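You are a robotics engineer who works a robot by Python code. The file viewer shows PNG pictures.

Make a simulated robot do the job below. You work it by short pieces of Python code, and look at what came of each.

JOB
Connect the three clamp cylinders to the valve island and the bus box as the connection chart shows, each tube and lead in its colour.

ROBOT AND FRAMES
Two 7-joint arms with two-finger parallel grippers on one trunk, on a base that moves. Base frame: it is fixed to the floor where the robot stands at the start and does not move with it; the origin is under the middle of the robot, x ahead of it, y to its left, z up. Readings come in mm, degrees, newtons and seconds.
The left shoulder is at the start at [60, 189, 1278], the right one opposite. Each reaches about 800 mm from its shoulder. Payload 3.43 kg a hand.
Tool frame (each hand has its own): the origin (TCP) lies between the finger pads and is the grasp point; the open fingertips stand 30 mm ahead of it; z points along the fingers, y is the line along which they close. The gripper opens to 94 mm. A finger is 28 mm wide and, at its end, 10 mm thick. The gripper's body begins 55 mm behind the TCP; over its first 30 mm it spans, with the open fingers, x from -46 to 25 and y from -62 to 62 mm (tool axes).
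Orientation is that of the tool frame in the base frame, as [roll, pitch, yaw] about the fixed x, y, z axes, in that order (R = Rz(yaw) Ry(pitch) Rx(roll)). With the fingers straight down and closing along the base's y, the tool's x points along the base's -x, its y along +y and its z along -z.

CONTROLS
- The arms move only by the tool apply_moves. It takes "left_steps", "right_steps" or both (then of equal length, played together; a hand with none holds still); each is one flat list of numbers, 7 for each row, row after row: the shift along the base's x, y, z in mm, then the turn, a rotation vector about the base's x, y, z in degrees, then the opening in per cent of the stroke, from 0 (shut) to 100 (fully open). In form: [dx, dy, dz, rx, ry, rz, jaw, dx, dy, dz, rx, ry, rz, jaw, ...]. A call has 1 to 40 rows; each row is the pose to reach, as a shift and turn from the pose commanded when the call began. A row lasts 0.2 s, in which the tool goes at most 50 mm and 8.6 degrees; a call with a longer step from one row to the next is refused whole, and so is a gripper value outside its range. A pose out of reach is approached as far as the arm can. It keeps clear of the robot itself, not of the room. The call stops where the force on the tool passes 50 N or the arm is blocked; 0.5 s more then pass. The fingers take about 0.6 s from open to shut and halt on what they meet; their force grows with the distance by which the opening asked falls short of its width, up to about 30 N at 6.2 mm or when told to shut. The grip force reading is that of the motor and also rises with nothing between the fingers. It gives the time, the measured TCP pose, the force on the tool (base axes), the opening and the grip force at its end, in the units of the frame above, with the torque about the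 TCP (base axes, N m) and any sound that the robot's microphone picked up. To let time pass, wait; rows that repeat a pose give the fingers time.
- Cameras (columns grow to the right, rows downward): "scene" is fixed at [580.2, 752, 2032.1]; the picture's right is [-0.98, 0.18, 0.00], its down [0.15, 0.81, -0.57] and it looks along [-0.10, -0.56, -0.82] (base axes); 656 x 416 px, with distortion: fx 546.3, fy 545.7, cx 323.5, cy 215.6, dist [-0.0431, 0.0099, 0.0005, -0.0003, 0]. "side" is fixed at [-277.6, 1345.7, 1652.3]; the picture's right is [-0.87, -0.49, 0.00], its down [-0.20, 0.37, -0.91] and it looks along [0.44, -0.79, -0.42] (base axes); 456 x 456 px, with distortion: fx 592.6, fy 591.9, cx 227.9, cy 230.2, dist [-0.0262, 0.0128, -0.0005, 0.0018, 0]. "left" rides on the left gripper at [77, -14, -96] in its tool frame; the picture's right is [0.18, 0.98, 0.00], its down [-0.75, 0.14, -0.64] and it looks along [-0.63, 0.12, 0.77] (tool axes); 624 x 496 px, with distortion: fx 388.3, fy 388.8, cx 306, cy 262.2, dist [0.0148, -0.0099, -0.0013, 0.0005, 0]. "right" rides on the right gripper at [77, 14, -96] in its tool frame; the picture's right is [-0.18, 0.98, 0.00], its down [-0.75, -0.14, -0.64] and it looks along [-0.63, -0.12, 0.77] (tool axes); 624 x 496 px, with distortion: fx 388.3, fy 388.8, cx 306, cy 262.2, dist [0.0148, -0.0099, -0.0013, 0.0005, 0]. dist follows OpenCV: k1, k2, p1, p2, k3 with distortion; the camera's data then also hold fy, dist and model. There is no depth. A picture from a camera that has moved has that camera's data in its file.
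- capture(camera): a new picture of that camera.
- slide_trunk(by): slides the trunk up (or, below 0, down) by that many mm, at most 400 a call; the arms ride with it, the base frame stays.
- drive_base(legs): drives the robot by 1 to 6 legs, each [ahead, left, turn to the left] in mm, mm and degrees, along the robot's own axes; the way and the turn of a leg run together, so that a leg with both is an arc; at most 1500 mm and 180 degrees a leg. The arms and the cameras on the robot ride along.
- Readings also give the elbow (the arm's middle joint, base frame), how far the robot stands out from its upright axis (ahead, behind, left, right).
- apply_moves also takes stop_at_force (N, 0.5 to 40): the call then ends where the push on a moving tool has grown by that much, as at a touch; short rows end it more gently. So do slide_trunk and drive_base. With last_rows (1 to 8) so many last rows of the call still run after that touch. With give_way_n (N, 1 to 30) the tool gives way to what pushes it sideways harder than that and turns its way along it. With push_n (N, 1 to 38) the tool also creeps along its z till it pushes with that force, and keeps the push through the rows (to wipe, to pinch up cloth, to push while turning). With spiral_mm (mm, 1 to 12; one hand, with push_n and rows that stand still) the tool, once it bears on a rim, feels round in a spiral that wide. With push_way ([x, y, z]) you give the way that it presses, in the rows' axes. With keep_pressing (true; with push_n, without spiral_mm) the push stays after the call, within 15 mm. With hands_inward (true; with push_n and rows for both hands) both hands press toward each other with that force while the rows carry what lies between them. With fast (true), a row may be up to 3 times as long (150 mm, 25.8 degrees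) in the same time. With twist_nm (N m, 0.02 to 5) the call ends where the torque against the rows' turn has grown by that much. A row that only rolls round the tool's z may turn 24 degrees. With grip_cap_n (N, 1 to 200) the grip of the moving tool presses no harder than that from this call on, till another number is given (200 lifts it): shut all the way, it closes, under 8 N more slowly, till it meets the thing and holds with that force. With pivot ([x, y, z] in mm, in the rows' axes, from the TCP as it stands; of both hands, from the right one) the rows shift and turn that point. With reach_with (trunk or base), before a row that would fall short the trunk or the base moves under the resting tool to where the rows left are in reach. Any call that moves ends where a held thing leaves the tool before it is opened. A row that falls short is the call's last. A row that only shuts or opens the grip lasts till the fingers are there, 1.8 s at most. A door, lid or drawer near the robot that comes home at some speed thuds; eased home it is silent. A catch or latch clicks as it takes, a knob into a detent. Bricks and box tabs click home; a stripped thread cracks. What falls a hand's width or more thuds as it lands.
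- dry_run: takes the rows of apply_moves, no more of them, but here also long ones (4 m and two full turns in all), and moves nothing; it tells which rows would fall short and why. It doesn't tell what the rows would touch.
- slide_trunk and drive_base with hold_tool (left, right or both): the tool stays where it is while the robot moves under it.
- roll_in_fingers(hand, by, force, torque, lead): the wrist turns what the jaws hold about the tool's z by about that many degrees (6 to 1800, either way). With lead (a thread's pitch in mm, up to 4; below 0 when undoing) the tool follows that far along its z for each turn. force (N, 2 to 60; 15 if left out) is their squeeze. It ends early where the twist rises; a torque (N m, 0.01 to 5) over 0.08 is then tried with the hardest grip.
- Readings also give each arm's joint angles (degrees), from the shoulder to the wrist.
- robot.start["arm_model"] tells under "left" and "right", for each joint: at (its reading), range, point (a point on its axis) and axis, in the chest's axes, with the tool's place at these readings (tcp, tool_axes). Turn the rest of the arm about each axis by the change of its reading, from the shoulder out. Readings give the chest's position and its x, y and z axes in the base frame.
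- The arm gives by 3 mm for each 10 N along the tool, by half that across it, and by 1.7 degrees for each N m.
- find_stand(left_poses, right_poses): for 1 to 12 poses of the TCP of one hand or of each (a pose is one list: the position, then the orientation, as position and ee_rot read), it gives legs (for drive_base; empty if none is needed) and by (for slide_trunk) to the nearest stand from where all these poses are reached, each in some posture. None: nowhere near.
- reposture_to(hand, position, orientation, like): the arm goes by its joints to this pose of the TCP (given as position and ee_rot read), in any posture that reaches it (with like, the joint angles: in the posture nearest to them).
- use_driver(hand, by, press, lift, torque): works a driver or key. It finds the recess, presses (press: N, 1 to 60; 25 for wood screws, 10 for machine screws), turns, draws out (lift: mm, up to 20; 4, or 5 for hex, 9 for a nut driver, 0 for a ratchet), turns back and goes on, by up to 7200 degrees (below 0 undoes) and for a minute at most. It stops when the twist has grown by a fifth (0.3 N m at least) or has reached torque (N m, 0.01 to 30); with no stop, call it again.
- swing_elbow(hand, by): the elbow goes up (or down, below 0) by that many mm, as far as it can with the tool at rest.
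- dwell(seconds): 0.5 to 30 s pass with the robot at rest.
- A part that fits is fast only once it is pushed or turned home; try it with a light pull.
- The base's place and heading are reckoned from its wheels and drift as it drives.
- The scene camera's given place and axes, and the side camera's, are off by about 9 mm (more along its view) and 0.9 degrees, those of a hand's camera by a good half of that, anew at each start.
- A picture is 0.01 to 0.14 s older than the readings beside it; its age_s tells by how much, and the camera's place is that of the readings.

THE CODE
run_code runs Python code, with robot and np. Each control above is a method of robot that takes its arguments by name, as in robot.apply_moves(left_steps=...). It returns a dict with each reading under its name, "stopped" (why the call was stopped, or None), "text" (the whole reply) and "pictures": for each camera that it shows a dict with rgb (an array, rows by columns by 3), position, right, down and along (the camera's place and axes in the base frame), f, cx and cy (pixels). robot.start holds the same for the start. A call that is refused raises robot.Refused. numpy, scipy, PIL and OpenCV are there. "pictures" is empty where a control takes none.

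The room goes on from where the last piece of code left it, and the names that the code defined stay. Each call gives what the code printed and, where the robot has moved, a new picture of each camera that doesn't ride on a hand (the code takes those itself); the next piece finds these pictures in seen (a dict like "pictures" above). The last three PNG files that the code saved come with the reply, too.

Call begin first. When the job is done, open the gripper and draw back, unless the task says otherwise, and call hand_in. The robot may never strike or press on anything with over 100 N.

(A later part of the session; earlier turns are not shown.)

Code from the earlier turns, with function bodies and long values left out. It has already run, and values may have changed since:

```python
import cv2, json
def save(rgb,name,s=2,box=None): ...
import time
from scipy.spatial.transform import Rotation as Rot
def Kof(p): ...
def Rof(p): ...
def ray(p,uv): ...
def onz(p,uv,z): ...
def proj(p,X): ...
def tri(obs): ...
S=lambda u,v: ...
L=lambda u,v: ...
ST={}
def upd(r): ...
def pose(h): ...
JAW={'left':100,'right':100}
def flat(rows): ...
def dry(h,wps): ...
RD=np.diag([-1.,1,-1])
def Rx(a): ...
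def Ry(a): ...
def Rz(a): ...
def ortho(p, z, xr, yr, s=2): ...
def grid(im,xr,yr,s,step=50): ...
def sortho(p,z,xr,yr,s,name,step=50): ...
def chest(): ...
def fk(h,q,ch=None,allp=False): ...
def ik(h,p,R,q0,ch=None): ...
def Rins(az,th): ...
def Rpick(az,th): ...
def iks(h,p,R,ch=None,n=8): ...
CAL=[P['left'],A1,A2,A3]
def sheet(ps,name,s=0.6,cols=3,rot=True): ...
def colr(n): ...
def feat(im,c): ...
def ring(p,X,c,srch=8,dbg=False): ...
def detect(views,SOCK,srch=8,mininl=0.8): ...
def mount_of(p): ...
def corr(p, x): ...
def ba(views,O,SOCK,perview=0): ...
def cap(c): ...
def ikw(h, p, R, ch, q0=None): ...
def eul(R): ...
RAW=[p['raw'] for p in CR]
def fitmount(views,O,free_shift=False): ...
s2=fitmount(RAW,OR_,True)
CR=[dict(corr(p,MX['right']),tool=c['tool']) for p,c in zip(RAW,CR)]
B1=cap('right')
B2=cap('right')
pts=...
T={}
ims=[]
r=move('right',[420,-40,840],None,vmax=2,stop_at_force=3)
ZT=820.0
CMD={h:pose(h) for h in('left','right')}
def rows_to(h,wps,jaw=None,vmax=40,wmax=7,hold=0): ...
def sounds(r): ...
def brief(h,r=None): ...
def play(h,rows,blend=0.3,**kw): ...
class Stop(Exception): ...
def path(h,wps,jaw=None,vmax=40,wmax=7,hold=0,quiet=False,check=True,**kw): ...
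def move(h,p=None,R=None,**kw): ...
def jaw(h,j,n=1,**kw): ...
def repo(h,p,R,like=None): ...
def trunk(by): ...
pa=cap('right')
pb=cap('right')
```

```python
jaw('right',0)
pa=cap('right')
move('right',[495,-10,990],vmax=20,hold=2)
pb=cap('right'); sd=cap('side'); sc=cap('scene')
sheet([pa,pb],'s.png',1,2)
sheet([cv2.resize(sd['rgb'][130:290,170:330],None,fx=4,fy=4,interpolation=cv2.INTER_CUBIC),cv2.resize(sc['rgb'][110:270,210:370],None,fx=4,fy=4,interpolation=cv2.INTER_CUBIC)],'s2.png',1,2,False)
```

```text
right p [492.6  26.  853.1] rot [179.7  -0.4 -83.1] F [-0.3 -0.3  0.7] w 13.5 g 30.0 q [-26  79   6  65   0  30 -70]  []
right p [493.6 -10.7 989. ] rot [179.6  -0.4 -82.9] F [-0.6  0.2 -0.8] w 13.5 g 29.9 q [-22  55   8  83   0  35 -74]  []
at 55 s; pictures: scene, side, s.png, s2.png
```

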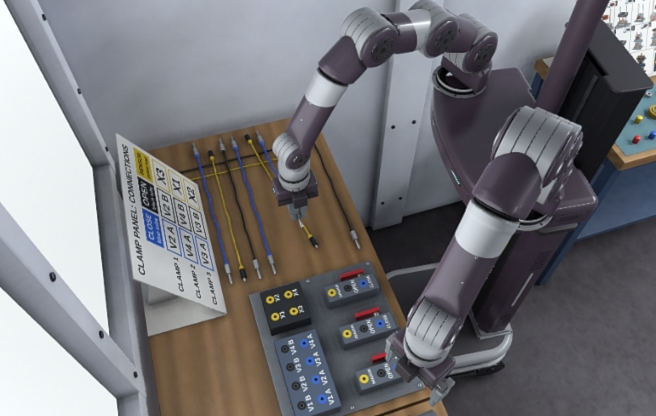

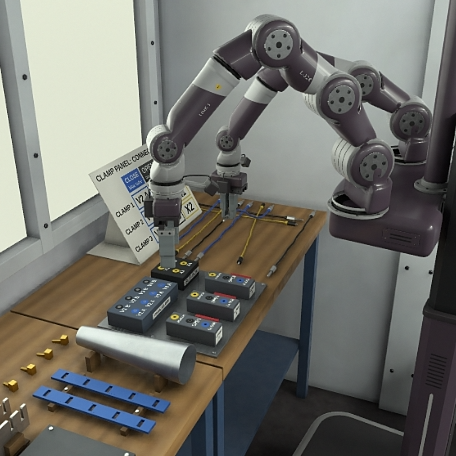

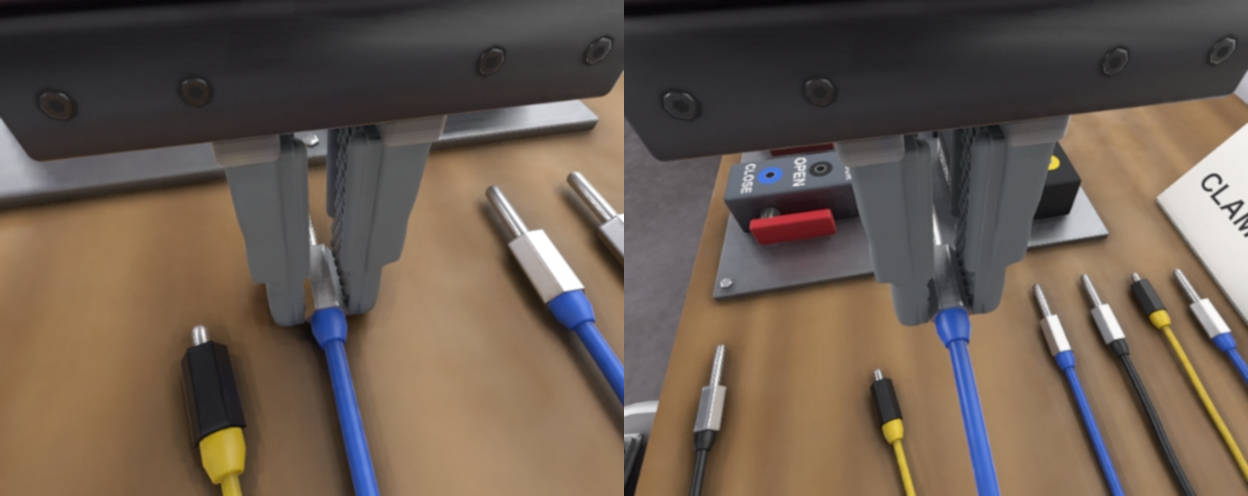

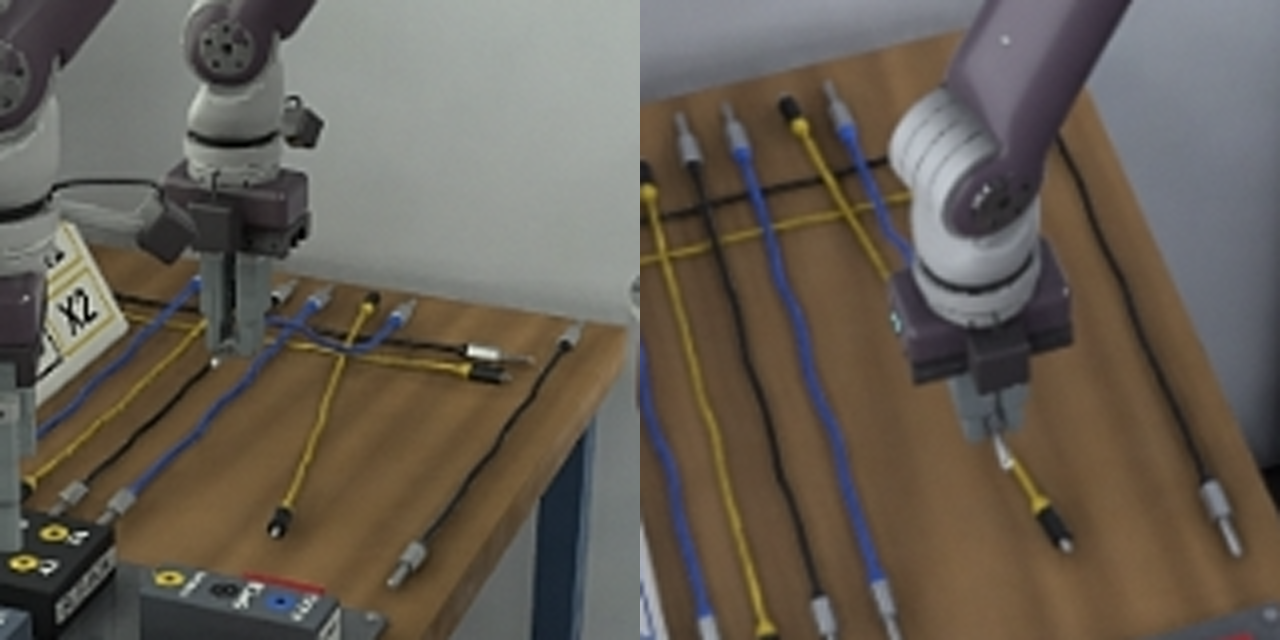

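```python
move('right',[415,10,900],Rins(107,0),vmax=20)
move('right',[412,14,852],vmax=8,stop_at_force=4)
jaw('right',30)
move('right',[412,14,930])
move('right',[440,-170,1020],Rins(7,0),jaw=100,hold=1)
pa=cap('right')
sortho(pa,823,(360,780),(-460,100),2,'o.png')
```

```text
right p [415.   10.2 899.6] rot [180.   -0.1 -73.1] F [ 0.1 -0.3 -0.5] w 13.5 g 30.0 q [-29  58  17  89   0  16 -77]  []
right p [412.3  14.6 852.8] rot [180.   -0.1 -73.1] F [ 0.   0.2 -0.4] w 13.4 g 30.1 q [-30  66  17  83   0  14 -76] STOP stopped in row 7 (right hand): the force on the tool changed by as much as was asked; the commanded pose now lies on the row's line, as far along as t []
right p [413.1  15.1 853.2] rot [179.9  -0.2 -73.1] F [-0.6  0.5  0.2] w 28.6 g 0.2 q [-30  66  17  83   0  14 -76]  []
right p [412.4  13.3 932. ] rot [-179.9   -0.1  -73.1] F [-0.4 -0.3 -0.3] w 28.6 g 0.0 q [-30  53  17  92   0  18 -77]  []
right p [ 438.8 -169.9 1019.5] rot [-179.8   -0.1 -173.1] F [-0.3  0.4 -0.2] w 94.0 g 0.1 q [ -3  36  17 104   0  23  -4]  []
at 64 s; pictures: scene, side, o.png
```

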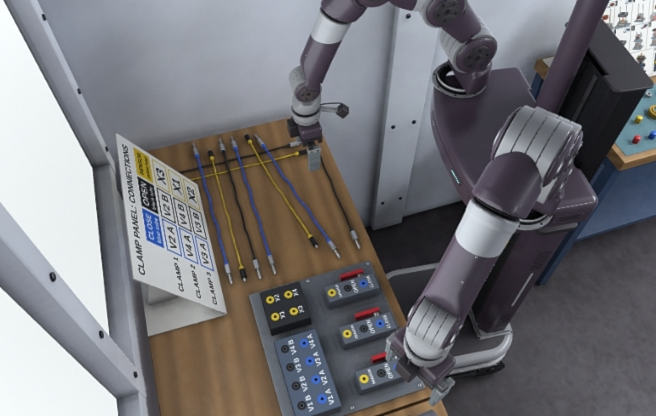

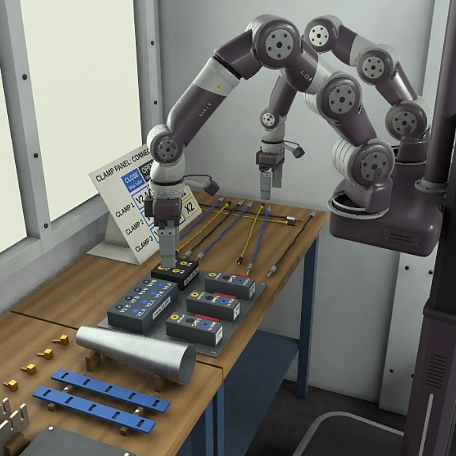

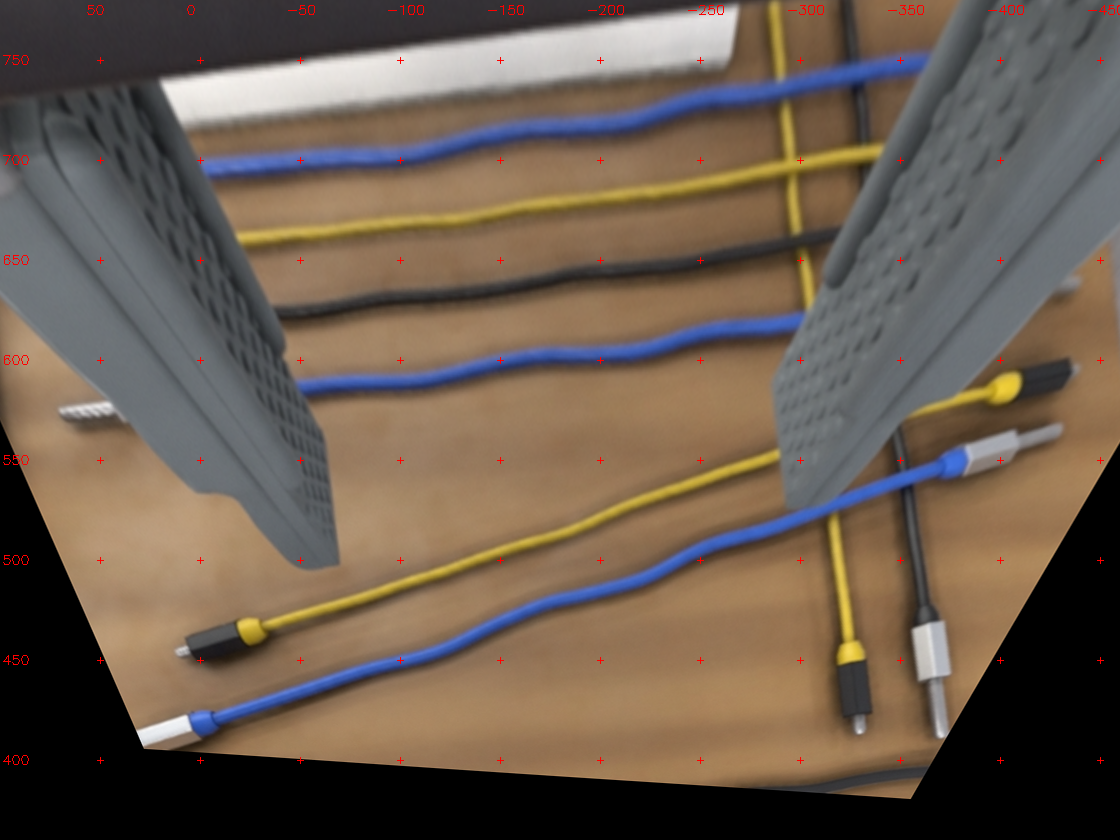

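```python
def grab_cable(h,xy,az,op=20,tilt=0):
    R=Rz(az)@Rx(tilt)@RD
    move(h,np.r_[xy,ZT]-R[:,2]*30+[0,0,45],R,jaw=op,hold=1,quiet=True)
    pa=cap(h)
    move(h,np.r_[xy,ZT]-R[:,2]*30+[0,0,10],vmax=15,stop_at_force=4,quiet=True)
    r=move(h,np.r_[xy,ZT]-R[:,2]*30+[0,0,-3],vmax=1.5,stop_at_force=2.5)
    pb=cap(h)
    jaw(h,0)
    return pa,pb
pa,pb=grab_cable('right',[527,-213],107.7)
move('right',pose('right')[0]+[0,0,40],vmax=10)
pc=cap('right')
sheet([pa,pb,pc],'s.png',0.7,3)
```

```text
right p [ 526.8 -212.5  850.7] rot [179.7  -0.1 -72.6] F [ 0.  -0.2  1. ] w 18.4 g 0.1 q [   3   74   13   66    0   27 -110] STOP stopped in row 9 (right hand): the force on the tool changed by as much as was asked; the commanded pose now lies on the row's line, as far along as t []
right p [ 527.5 -211.8  850.1] rot [179.6   0.  -72.5] F [-0.1  0.5 -0.3] w 3.5 g 29.9 q [   3   74   13   66    0   28 -110]  []
right p [ 529.1 -211.5  890.3] rot [179.6   0.  -72.5] F [-0.4  0.3  0.2] w 3.5 g 30.3 q [   3   67   13   71    0   29 -110]  []
at 74 s; pictures: scene, side, s.png
```

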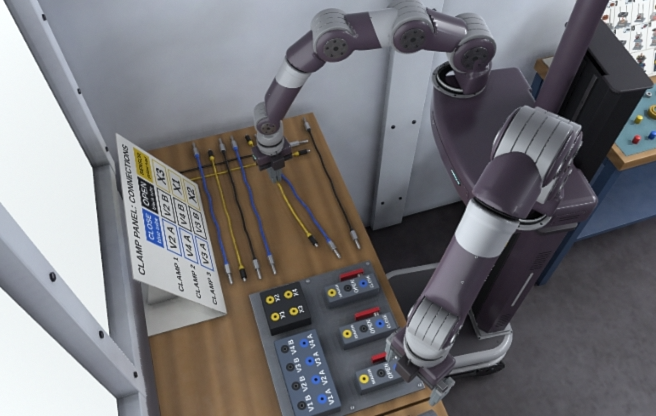

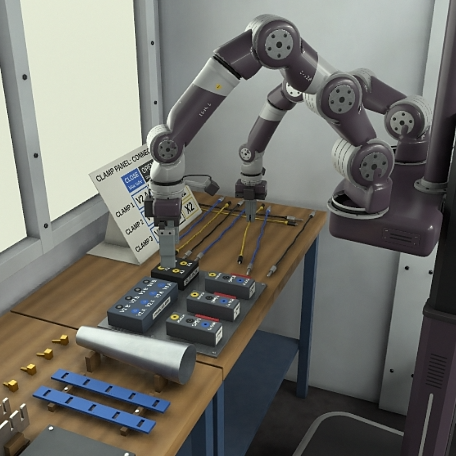

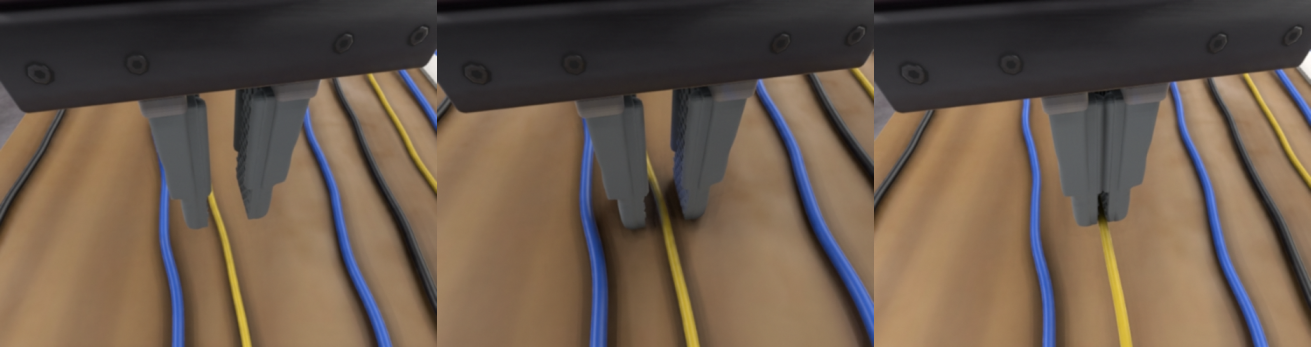

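```python
move('right',[527,-212,1060],vmax=12)
move('right',[480,-190,1160],Rins(97,0),vmax=15,hold=3)
repo('left',[470,200,1080],Rins(-70,32),[10,35,20,100,-110,-35,10])
pa=cap('left')
sheet([pa,cap('right')],'s.png',1,2)
```

```text
right p [ 527.1 -210.8 1061.1] rot [179.6   0.  -72.5] F [ 0.2  0.6 -0.6] w 3.5 g 29.6 q [   3   44   10   83    0   43 -110]  []
right p [ 481.6 -188.7 1158.8] rot [-179.7    0.   -82.7] F [ 0.  -1.1 -1. ] w 3.5 g 29.4 q [  0  26   9  96   0  49 -98]  []
left p [ 470.5  200.2 1079.7] rot [179.9  31.8 110.1] F [ 0.1  0.1 -0.1] w 94.1 g 0.1 q [  17   46   -9  117 -123  -39   44]  []
at 83 s; pictures: scene, side, s.png
```

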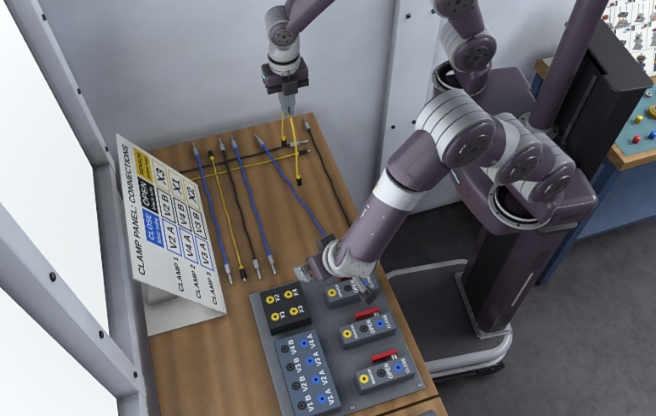

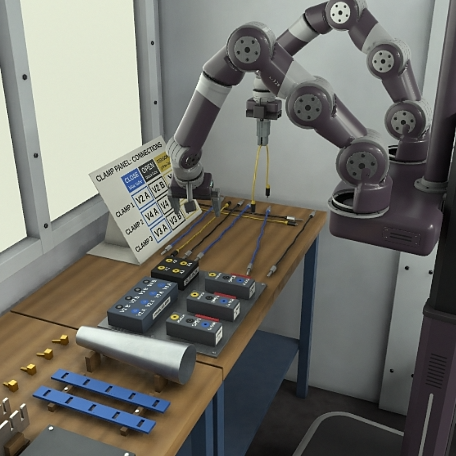

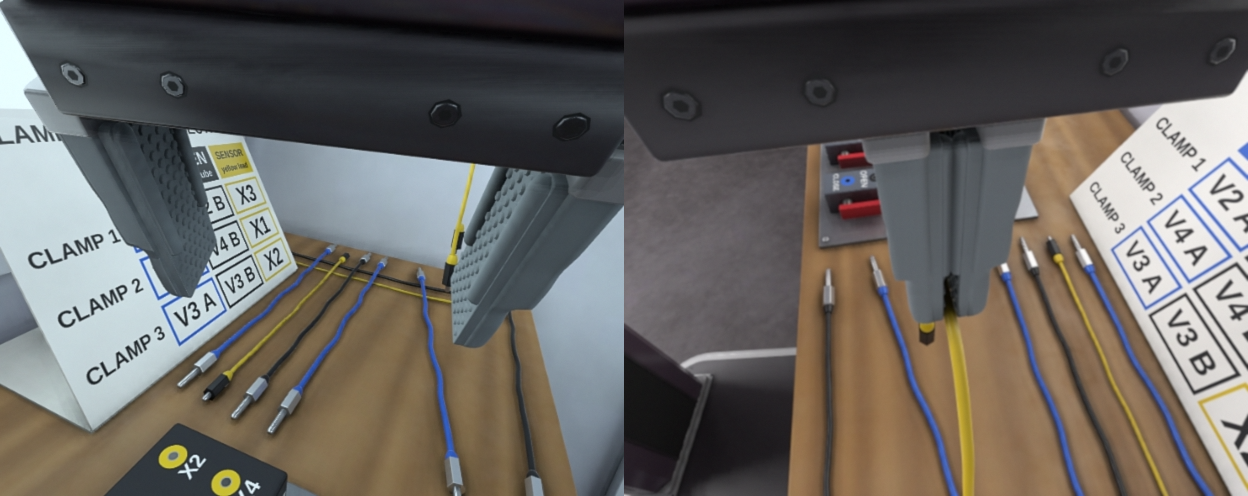

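```python
def un(u,v): return (623-u,495-v)
pr=cap('right')
X,e=tri([(pa,un(448,284)),(pr,un(302.5,339))]); print(X,e)
TH=32
def nrm(v): v=np.array(v,float); return v/np.linalg.norm(v)
def grasp_pose(F,a,az,th=TH,ahead=8.5,e=4):
    a=nrm(a); h=np.array([np.cos(np.radians(az)),np.sin(np.radians(az)),0]); h=nrm(h-a*(h@a))
    c,s=np.cos(np.radians(th)),np.sin(np.radians(th))
    z=a*c+h*s; x=a*s-h*c; R=np.stack([x,np.cross(z,x),z],1)
    return np.array(F)-a*ahead-R@np.array([e,0,30]),R
def hv(az): return np.array([np.cos(np.radians(az)),np.sin(np.radians(az)),0])
DOWN=np.array([0,0,-1.])
def two_views(h,F,az,d=(28,-28),back=55):
    out=[]
    for k in d:
        p,R=grasp_pose(F,DOWN,az+k); move(h,p-hv(az+k)*back,R,jaw=100,vmax=30,hold=1); out.append(cap(h))
    return out
def crop(p,X,half=45,s=5,rot=True):
    # returns upright crop round X with a pixel grid; keeps the mapping
    uv=np.round(proj(p,X)[0]).astype(int); im=np.asarray(p['rgb'])
    hw,hh=(half,half) if np.isscalar(half) else half
    im=cv2.copyMakeBorder(im,200,200,200,200,cv2.BORDER_CONSTANT)
    c=im[uv[1]+200-hh:uv[1]+200+hh+1,uv[0]+200-hw:uv[0]+200+hw+1][::-1,::-1]
    c=cv2.resize(c,None,fx=s,fy=s,interpolation=cv2.INTER_CUBIC)
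    back=lambda u,v:(uv[0]+hw-((u+.5)/s-.5),uv[1]+hh-((v+.5)/s-.5))
    fwd=lambda q:np.stack([(uv[0]+hw-q[:,0]+.5)*s-.5,(uv[1]+hh-q[:,1]+.5)*s-.5],1)
    return c,back,fwd
V=two_views('left',X,-75)
CRP=[crop(p,X+[0,0,15],(70,80),4) for p in V]
sheet([c[0] for c in CRP],'s.png',1,2,False)
```

```text
[ 469.4 -123.7  938.2] [0.8, 0.8]
left p [423.2 -75.4 974.9] rot [180.   31.7 133. ] F [-0.3 -0.5 -0.3] w 94.1 g 0.0 q [-33  50  11 113 -17 -26   3]  []
left p [485.9 -58.  973.7] rot [-179.7   32.    77.4] F [0.2 0.8 0. ] w 94.1 g 0.1 q [ -17   70   -8   89 -126  -41   49]  []
at 92 s; pictures: scene, side, s.png
```

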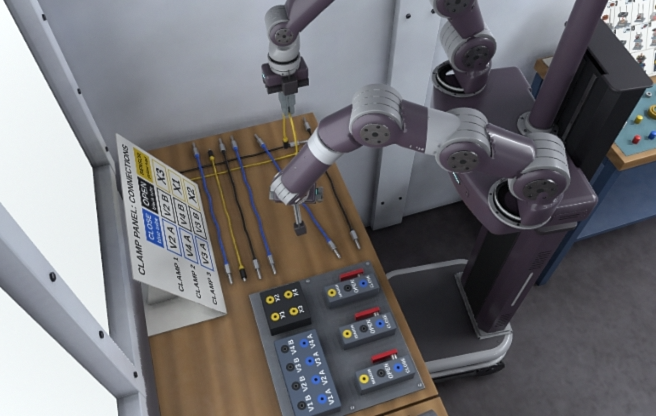

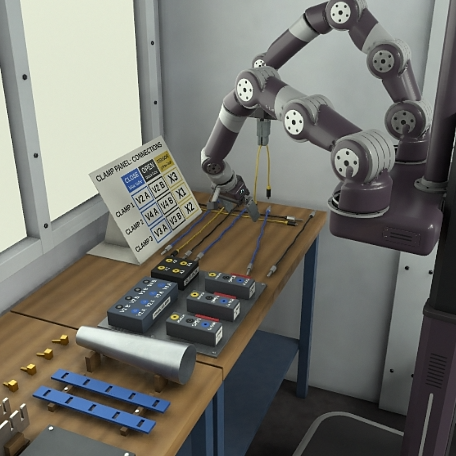

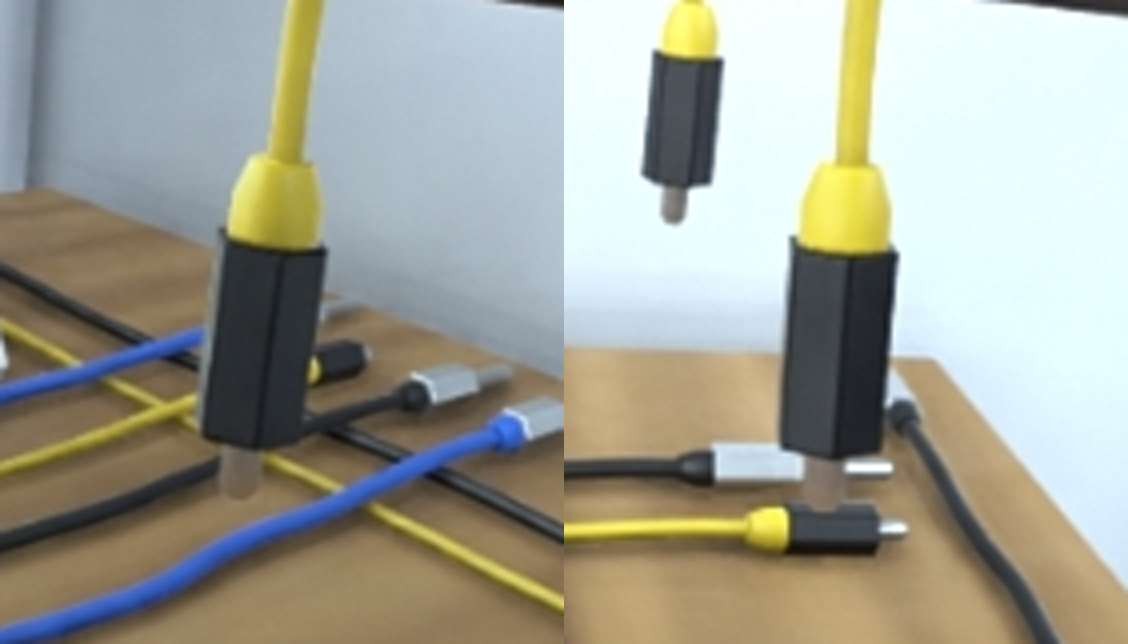

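```python
def pick2(CRP,V,pts,W):
    # pts: for each view (u,v) in sheet coordinates; W width of a tile
    return tri([(p,c[1](u-k*W,v)) for k,(p,c,(u,v)) in enumerate(zip(V,CRP,pts))])
W=CRP[0][0].shape[1]
Tb,e1=pick2(CRP,V,[(288,158),(852,165)],W); Tt,e2=pick2(CRP,V,[(238,498),(824,512)],W)
print(Tb,e1,Tt,e2,np.linalg.norm(Tb-Tt),nrm(Tt-Tb)*100)
DIM={'y':dict(Ls=9.5,rs=2.5,Lb=26,Rb=7.3,rc=2.3),'t':dict(Ls=29,rs=3.0,Lb=26,Rb=7.3,rc=3.0)}
def basis(a):
    u=nrm(np.cross(a,[0,1,0]) if abs(a[1])<0.9 else np.cross(a,[1,0,0])); return u,np.cross(a,u)
def model_edges(p,F,a,roll,kind,D=None,parts='sbfrtc'):
    """list of (3D point, 3D outward direction, tag) of visible edges"""
    D=D or DIM[kind]; u,v=basis(a); c=np.array(p['position'])-F; w=nrm(c-a*(c@a)); n=np.cross(a,w); P_=[];N_=[];G=[]
    def add(x,d,g): P_.append(x);N_.append(d);G.append(g)
    an=np.radians(roll+60*np.arange(6)); vs=D['Rb']*(np.outer(np.cos(an),u)+np.outer(np.sin(an),v))
    dist=np.linalg.norm(c-a*(c@a)); lat=(vs@n)/(dist-vs@w)
    up=-(c@a)  # camera above the front face
    hid=max(0,up)/dist*D['Rb']
    for sg in(1,-1):
        k=np.argmax(lat*sg)
        if 'b' in parts:
            for s_ in np.linspace(-D['Lb']+2,-2,8): add(F+vs[k]+a*s_,n*sg,'b%d'%sg)
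        if 's' in parts:
            ss=np.arange(hid+1,D['Ls']-D['rs'],2.0 if kind=='t' else 1.0)
            for s_ in ss: add(F+n*sg*D['rs']+a*s_,n*sg,'s%d'%sg)
        if 'c' in parts:
            for s_,r in((2,6.3),(4,6.1),(6,5.6),(8,5.0)): add(F+n*sg*r-a*(D['Lb']+s_),n*sg,'o%d'%sg)
            for s_ in(13,16,19): add(F+n*sg*D['rc']-a*(D['Lb']+s_),n*sg,'c%d'%sg)
    for k in range(6):
        m=(vs[k]+vs[(k+1)%6])/2
        if nrm(m)@w>0.35:
            for t in(.25,.5,.75):
                x=vs[k]*t+vs[(k+1)%6]*(1-t)
                if 'f' in parts: add(F+x,a,'f')
                if 'r' in parts: add(F+x-a*D['Lb'],-a,'r')
    if 't' in parts:
        vd=nrm(c-a*D['Ls']); dn=nrm(a-vd*(a@vd))
        for t in(-35,0,35):
            d=dn*np.cos(np.radians(t))+n*np.sin(np.radians(t)); add(F+a*(D['Ls']-D['rs'])+d*D['rs'],d,'t')
    return np.array(P_),np.array(N_),G
def overlay(p,F,a,roll,kind,half=(45,75),s=4,extra=None,off=None):
    off=(-12 if kind=='y' else -3) if off is None else off
    c,back,fwd=crop(p,F+a*off,half,s); c=c.copy()
    P_,N_,G=model_edges(p,F,a,roll,kind)
    for q in fwd(proj(p,P_)): cv2.circle(c,tuple(np.round(q*16).astype(int)),20,(255,0,0),-1,cv2.LINE_AA,4)
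    if extra is not None:
        for q in fwd(proj(p,extra)): cv2.circle(c,tuple(np.round(q*16).astype(int)),20,(0,255,0),-1,cv2.LINE_AA,4)
    return c,back,fwd
def grads(p):
    if 'G' not in p:
        im=np.sqrt(np.asarray(p['rgb']).astype(np.float32)+8)
        im=cv2.GaussianBlur(im,(0,0),0.7)
        p['G']=(cv2.Sobel(im,cv2.CV_32F,1,0,ksize=3)/8,cv2.Sobel(im,cv2.CV_32F,0,1,ksize=3)/8)
    return p['G']
def bil(A,uv):
    sh=uv.shape[:-1]; q=uv.reshape(-1,2); x=np.clip(q[:,0],0,A.shape[1]-1.001);y=np.clip(q[:,1],0,A.shape[0]-1.001)
    i=y.astype(int);j=x.astype(int);fy=(y-i)[:,None];fx=(x-j)[:,None]
    return ((A[i,j]*(1-fx)+A[i,j+1]*fx)*(1-fy)+(A[i+1,j]*(1-fx)+A[i+1,j+1]*fx)*fy).reshape(*sh,-1)
def score(views,F,a,roll,kind,parts=None,D=None):
    tot=0
    for k,p in enumerate(views):
        P_,N_,G=model_edges(p,F,a,roll,kind,D,parts[k] if parts else 'sbfrtc')
        uv=proj(p,P_); n=proj(p,P_+N_*0.5)-uv; n/=np.linalg.norm(n,axis=1,keepdims=True)
        gx,gy=grads(p); g=bil(gx,uv)*n[:,:1]+bil(gy,uv)*n[:,1:]
        m=np.linalg.norm(g,axis=1); tot+=np.sum(m/(m+0.8))/len(m)
    return tot/len(views)
from scipy.optimize import minimize
def refine(views,F,a,kind,roll=None,parts=None,step=0.5):
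    u,v=basis(a)
    def un_(x):
        a2=nrm(a+(u*x[3]+v*x[4])/20); return F-a*10+u*x[0]+v*x[1]+a*x[2]+a2*10,a2
    best=None
    for r0 in ([0,20,40] if roll is None else [roll]):
        f=lambda x:-score(views,*un_(x),r0+x[5]*15,kind,parts)
        s=minimize(f,np.zeros(6),method='Nelder-Mead',options=dict(initial_simplex=np.r_[np.zeros((1,6)),np.eye(6)*step],xatol=0.03,fatol=1e-4,maxfev=500))
        if best is None or s.fun<best[0]: best=(s.fun,*un_(s.x),r0+s.x[5]*15)
    return best[1],best[2],best[3],-best[0]
a0=nrm(Tt-Tb); F0=Tb+a0*36
t0=time.time(); F,a,roll,sc=refine(V,F0,a0,'y'); print(F,a*100,roll,sc,time.time()-t0)
sheet([overlay(p,F,a,roll,'y',(40,60),5)[0] for p in V],'s.png',1,2,False)
```

```text
[ 471.2 -123.3  973.8] [0.3, 0.3] [ 469.7 -120.2  928.8] [0.5, 0.5] 45.12179746977312 [ -3.4   7.  -99.7]
[ 470.1 -120.9  938.1] [ -3.8   6.1 -99.7] 40.81310621548863 0.6559021477006022 1.1975252628326416
at 92 s; pictures: s.png
```

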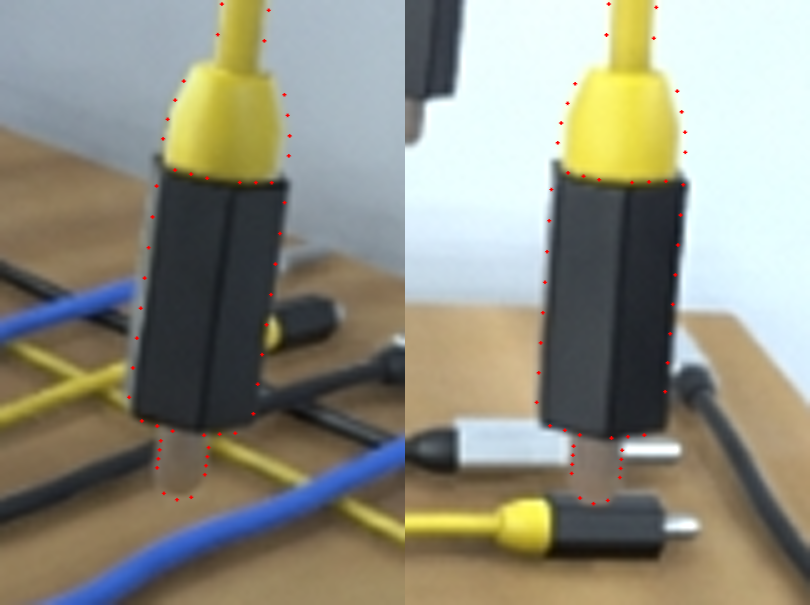

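```python
DIM={'y':dict(Ls=9.3,rs=2.5,Lb=26,Rb=7.5,rc=2.1),'t':dict(Ls=29,rs=3.0,Lb=26,Rb=7.5,rc=3.0)}
def basis(a):
    u=nrm(np.array([1.,0,0])-a*a[0]); return u,np.cross(u,a)   # for a = down: u = +x, v = +y, so roll is an azimuth
def model_edges(p,F,a,roll,kind,D=None,parts='sbfrtci'):
    D=D or DIM[kind]; u,v=basis(a); c=np.array(p['position'])-F; w=nrm(c-a*(c@a)); n=np.cross(a,w); P_=[];N_=[];G=[]
    def add(x,d,g): P_.append(x);N_.append(d);G.append(g)
    an=np.radians(roll+60*np.arange(6)); vs=D['Rb']*(np.outer(np.cos(an),u)+np.outer(np.sin(an),v))
    dist=np.linalg.norm(c-a*(c@a)); lat=(vs@n)/(dist-vs@w)
    hid=max(0,-(c@a))/dist*D['Rb']
    for sg in(1,-1):
        k=np.argmax(lat*sg)
        if 'b' in parts:
            for s_ in np.linspace(-D['Lb']+2,-2,8): add(F+vs[k]+a*s_,n*sg,'b')
        if 'l' in parts:
            for s_ in(-1.,-2,-3): add(F+vs[k]+a*s_,n*sg,'b')
        if 's' in parts:
            for s_ in np.linspace(hid+1,D['Ls']-D['rs'],10 if kind=='t' else 4): add(F+n*sg*D['rs']+a*s_,n*sg,'s')
        if 'c' in parts:
            for s_,r in((2,5.9),(4,5.6),(6,5.1),(8,4.5)): add(F+n*sg*r-a*(D['Lb']+s_),n*sg,'o')
            for s_ in(13,16,19): add(F+n*sg*D['rc']-a*(D['Lb']+s_),n*sg,'c')
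    if 'i' in parts:
        k=np.argmax(vs@w)
        for s_ in np.linspace(-D['Lb']+3,-3,6): add(F+vs[k]+a*s_,n,'i')
    ms=(vs+np.roll(vs,-1,0))/2
    for k in np.argsort(-(ms@w))[:2]:
        for t in(.25,.5,.75):
            x=vs[k]*t+vs[(k+1)%6]*(1-t)
            if 'f' in parts: add(F+x,a,'f')
            if 'r' in parts: add(F+x-a*D['Lb'],-a,'r')
    if 't' in parts:
        vd=nrm(c-a*D['Ls']); dn=nrm(a-vd*(a@vd))
        for t in(-35,0,35):
            d=dn*np.cos(np.radians(t))+n*np.sin(np.radians(t)); add(F+a*(D['Ls']-D['rs'])+d*D['rs'],d,'t')
    return np.array(P_),np.array(N_),G
def score(views,F,a,roll,kind,parts=None,D=None):
    tot=0
    for k,p in enumerate(views):
        P_,N_,G=model_edges(p,F,a,roll,kind,D,parts[k] if parts else 'sbfrtci')
        uv=proj(p,P_); n=proj(p,P_+N_*0.5)-uv; n/=np.linalg.norm(n,axis=1,keepdims=True)
        gx,gy=grads(p); g=bil(gx,uv)*n[:,:1]+bil(gy,uv)*n[:,1:]
        m=np.linalg.norm(g,axis=1); tot+=np.sum(m/(m+0.8))/len(m)
    return tot/len(views)
def refine(views,F,a,kind,roll=None,parts=None,step=0.5):
    u,v=basis(a)
    def un_(x):
        a2=nrm(a+(u*x[3]+v*x[4])/20); return F-a*10+u*x[0]+v*x[1]+a*x[2]+a2*10,a2
    best=None
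    for r0 in (range(0,60,10) if roll is None else [roll]):
        f=lambda x:-score(views,*un_(x),r0+x[5]*10,kind,parts)
        s=minimize(f,np.zeros(6),method='Nelder-Mead',options=dict(initial_simplex=np.r_[np.zeros((1,6)),np.eye(6)*step],xatol=0.03,fatol=1e-4,maxfev=500))
        if best is None or s.fun<best[0]: best=(s.fun,*un_(s.x),r0+s.x[5]*10)
    return best[1],best[2],best[3]%60,-best[0]
F,a,roll,sc=refine(V,F0,a0,'y'); print(F,a*100,roll,sc)
sheet([overlay(p,F,a,roll,'y',(40,60),4)[0] for p in V],'s.png',1,2,False)
def flat_az(roll,want): return want+((roll-want+30)%60-30)
print(flat_az(roll,-75))
```

```text
[ 470.2 -120.6  938.3] [ -3.8   6.  -99.7] 24.73805138840426 0.6454484943805023
-95.26194861159576
at 92 s; pictures: s.png
```

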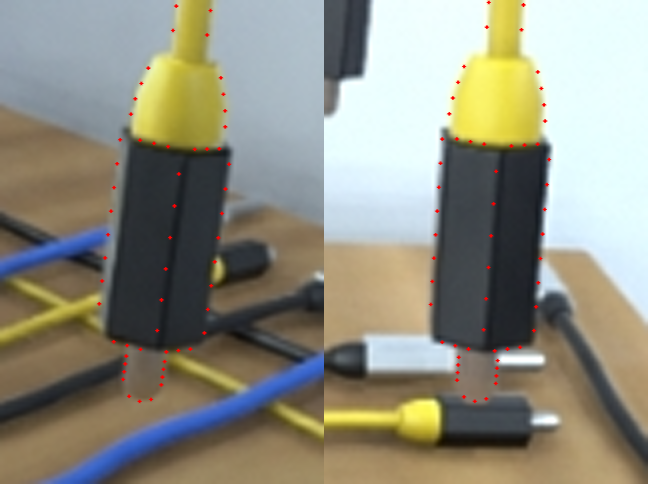

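```python
DIM['y']['Rb']=7.25;DIM['t']['Rb']=7.25
NOMM={'left':np.array([77,-14,-96.]),'right':np.array([77,14,-96.])}
def settle(h,p,R,tol=0.7,n=2):
    for k in range(n):
        pm,Rm=pose(h); d=np.array(p)-pm
        if np.linalg.norm(d)<tol: break
        play(h,[list(d*0.8)+[0,0,0,JAW[h]]]*2,blend=0); CMD[h]=(np.array(p,float),R)
def approach(h,F,a,az,op=42):
    p,R=grasp_pose(F,a,az)
    move(h,p-hv(az)*50,R,jaw=op,vmax=25,quiet=True)
    move(h,p,R,vmax=8,hold=1,quiet=True); settle(h,p,R); brief(h); print('err',pose(h)[0]-p)
    return cap(h)
pa=approach('left',F,a,-95)
c=overlay(pa,F,a,roll,'y',(110,110),3)[0]
sheet([c,cv2.resize(cap('right')['rgb'][::-1,::-1][230:450,200:420],None,fx=3,fy=3)],'s.png',1,2,False)
```

```text
left p [ 473.3 -110.6  974.7] rot [-177.2   28.8   86.1] F [0.5 0.4 1.1] w 40.1 g 0.1 q [ -25   69   -8   88 -126  -35   64]  
err [ 0.6 -0.3 -0.2]
at 97 s; pictures: scene, side, s.png
```

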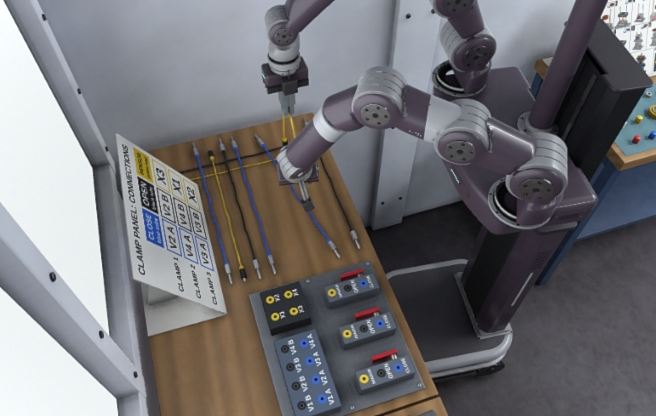

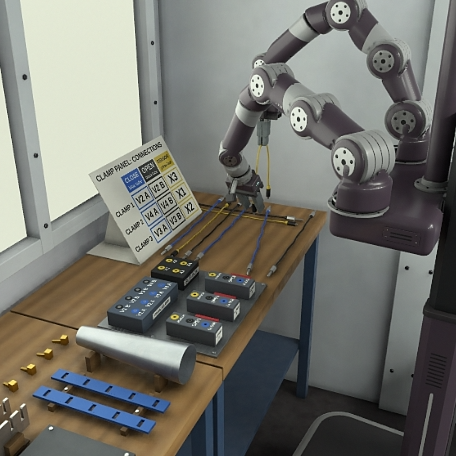

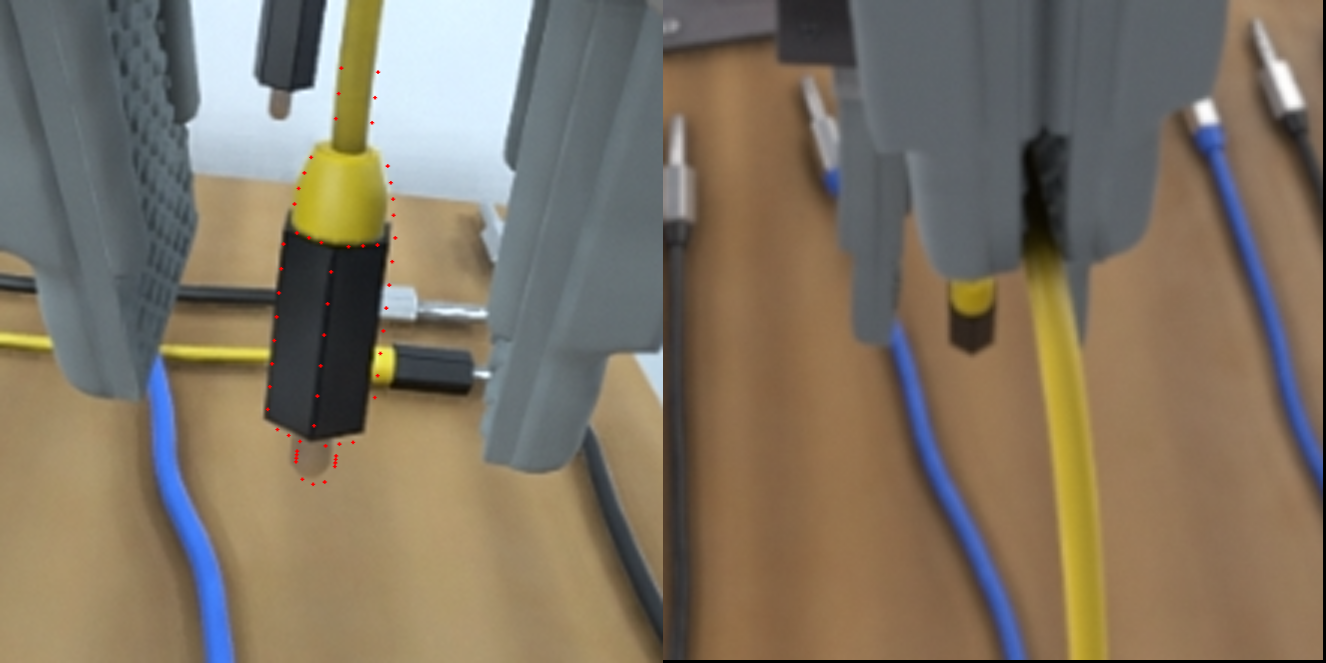

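```python
def meanmount(ps):
    return Rot.from_matrix([p['tool'][1].T@Rof(p.get('raw',p)) for p in ps]).mean().as_matrix()
NOMR={'left':meanmount(CAL[1:]+V),'right':meanmount([dict(r,tool=c['tool']) for r,c in zip(RAW,CR)])}
def ctool(p):
    h=p['hand']; R=Rof(p['raw'])@NOMR[h].T; return p['raw']['position']-R@NOMM[h],R
def to_tool(p,F,a):
    tp,R=ctool(p); return R.T@(F-tp),R.T@a
def from_tool(p,Ft,at):
    tp,R=ctool(p); return R@Ft+tp,R@at
F3,a3,roll3,sc=refine(V+[pa],F,a,'y',roll); print(F3,a3*100,sc)
np.set_printoptions(precision=2)
print(to_tool(pa,F3,a3))
jaw('left',0)
pb=cap('left')
Ft,at=to_tool(pa,F3,a3); Ft[1]=0; at[1]=0; at=nrm(at)
HOLD={'left':dict(F=Ft,a=at,kind='y')}
Fw,aw=from_tool(pb,Ft,at)
def fingers(p,w):
    tp,R=ctool(p); return np.array([tp+R@np.array([x,y,30]) for x in(14,7,0,-7,-14) for y in(-w/2,w/2)])
sheet([overlay(pa,F3,a3,roll3,'y',(80,80),4,fingers(pa,40))[0],overlay(pb,Fw,aw,roll3,'y',(80,80),4,fingers(pb,12.5))[0]],'s.png',1,2,False)
```

```text
[ 470.7 -121.   938.3] [ -3.3   5.6 -99.8] 0.6307515660700559
(array([ 8.89,  0.55, 36.06]), array([0.53, 0.  , 0.85]))
left p [ 474.  -110.   974.7] rot [-177.2   28.8   86.1] F [1.5 0.7 0.5] w 12.2 g 29.9 q [ -25   69   -8   88 -126  -35   64]  []
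at 98 s; pictures: scene, side, s.png
```

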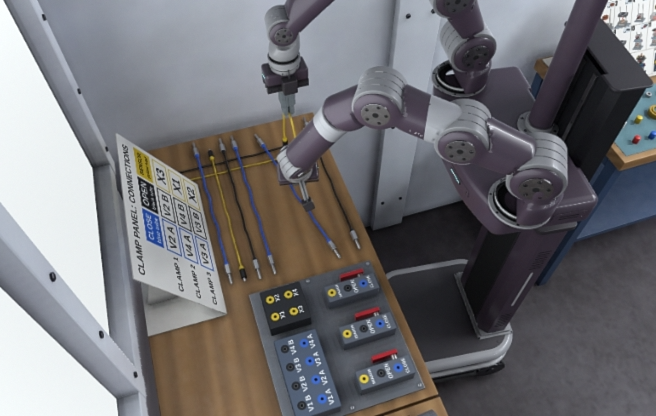

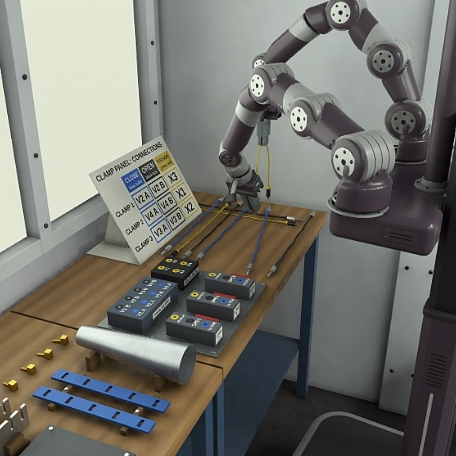

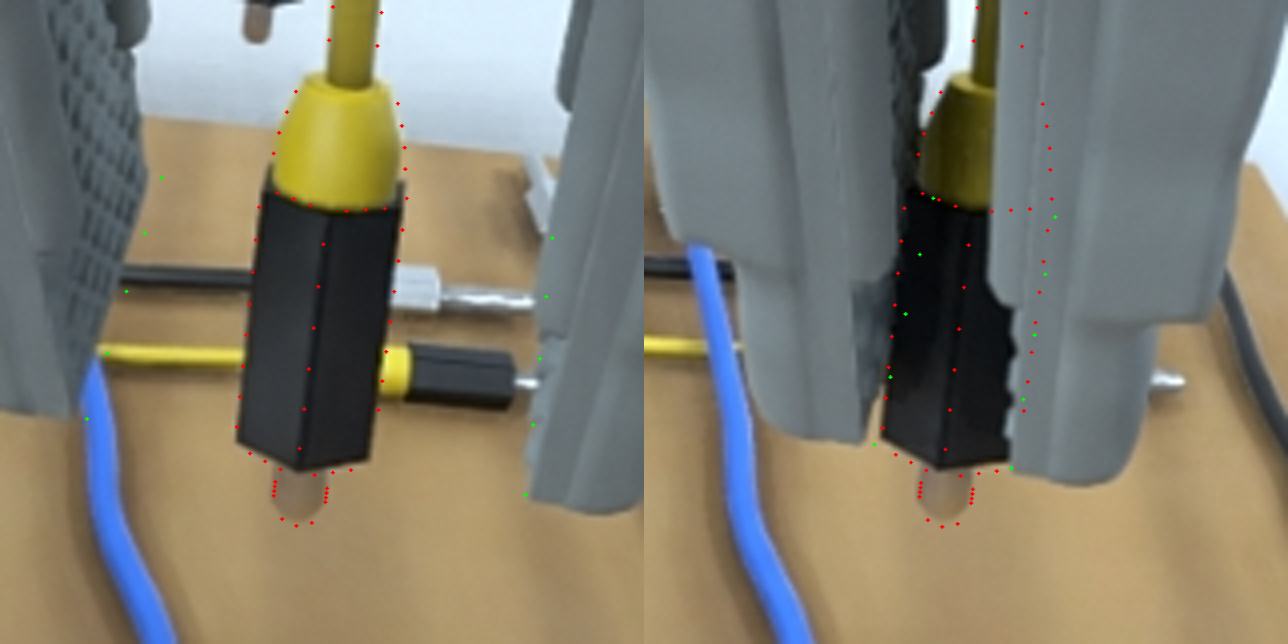

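```python
np.set_printoptions(precision=1)
def hold_pose(h,F,az,tilt=0):
    """tool pose that puts the held plug's front face at F, pointing down (leaning back by tilt), fingers toward azimuth az"""
    H=HOLD[h]; at=H['a']; ht=nrm(np.array([0,0,1.])-at*at[2]); Mt=np.stack([at,ht,np.cross(at,ht)],1)
    c,s=np.cos(np.radians(tilt)),np.sin(np.radians(tilt))
    a=DOWN*c-hv(az)*s; hh=hv(az)*c+DOWN*s; R=np.stack([a,hh,np.cross(a,hh)],1)@Mt.T
    return np.array(F,float)-R@H['F'],R
path('left',[hold_pose('left',[465,-70,1020],-80,10),hold_pose('left',[460,-50,1150],-70,15)],vmax=15,hold=1)
s1=cap('side')
jaw('right',40)
move('right',[480,-230,1230],vmax=20)
move('right',[470,-330,1200],vmax=30)
robot.dwell(seconds=3)
s2=cap('side'); s3=cap('scene')
z=lambda p,b,s=3:cv2.resize(p['rgb'][b[1]:b[3],b[0]:b[2]],None,fx=s,fy=s,interpolation=cv2.INTER_CUBIC)
sheet([z(s1,(190,70,320,240)),z(s2,(190,70,320,240)),z(s3,(230,50,360,220))],'s.png',1,3,False)
```

```text
left p [ 459.1  -48.  1188.4] rot [179.8  16.8 109.8] F [ 0.2 -0.2 -0.9] w 12.2 g 29.4 q [ -26   36  -13  107 -162  -40  123]  []
right p [ 480.4 -189.2 1160.4] rot [-179.7    0.1  -82.7] F [-1.2 -0.4  0.5] w 37.9 g 0.0 q [  0  26  10  95   0  49 -97]  []
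Traceback (most recent call last):
  File "code26", line 12, in <module>
    move('right',[480,-230,1230],vmax=20)
    ~~~~^^^^^^^^^^^^^^^^^^^^^^^^^^^^^^^^^
  File "code16", line 51, in move
    def move(h,p=None,R=None,**kw): return path(h,[(p,R)],**kw)
                                           ~~~~^^^^^^^^^^^^^^^^
  File "code16", line 45, in path
    if 'short' in t: raise Stop('dry: '+t[:420])
                     ^^^^^^^^^^^^^^^^^^^^^^^^^^^
Stop: dry: right hand would fall short: row 4, 5 (row 4: joint 6 at its end (1 is at the shoulder); short by 13.0 mm and 0.0 degrees; the last pose is in reach with the trunk moved by 50.0 mm; with reach_with the robot looks for a place from which the rows are in reach)
at 103 s; pictures: scene, side
```

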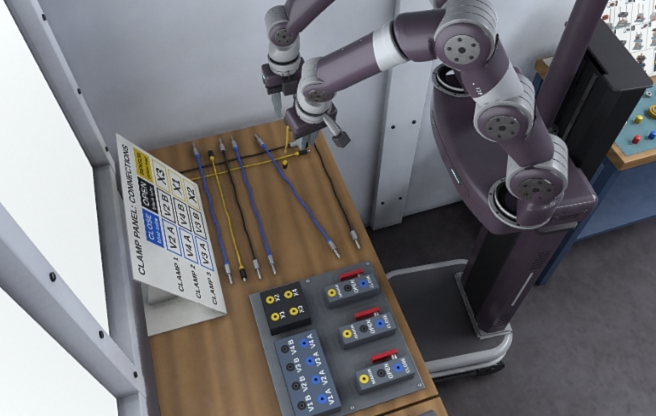

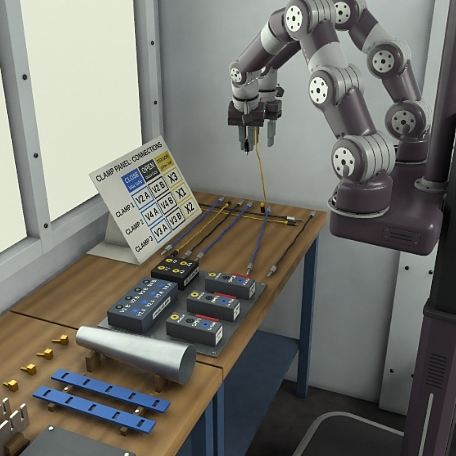

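```python
move('right',[470,-300,1160],vmax=25)
trunk(80)
print(dry('right',[([440,-290,1020],Rins(60,32))]))
repo('right',[440,-290,1020],Rins(60,32),[10,35,20,100,-90,-35,30])
upd(robot.dwell(seconds=2))
pr=cap('right');s2=cap('side'); s3=cap('scene')
z=lambda p,b,s=3:cv2.resize(p['rgb'][b[1]:b[3],b[0]:b[2]],None,fx=s,fy=s,interpolation=cv2.INTER_CUBIC)
sheet([pr['rgb'][::-1,::-1],z(s2,(190,70,320,235))],'s.png',1,3,False)
```

```text
right p [ 469.8 -300.2 1158.9] rot [-179.9    0.2  -82.6] F [-0.5 -1.4 -1.1] w 37.9 g 0.1 q [  15   26   10   94    0   49 -113]  []
chest [3.2, -1.3, 1343.2] None
every row is in reach
right p [ 440.2 -290.9 1020.1] rot [-179.8   31.9 -120.1] F [-0.5  0.2  1.3] w 37.9 g 0.0 q [  31   54   17   98 -107  -34   19]  []
at 114 s; pictures: scene, side, s.png
```

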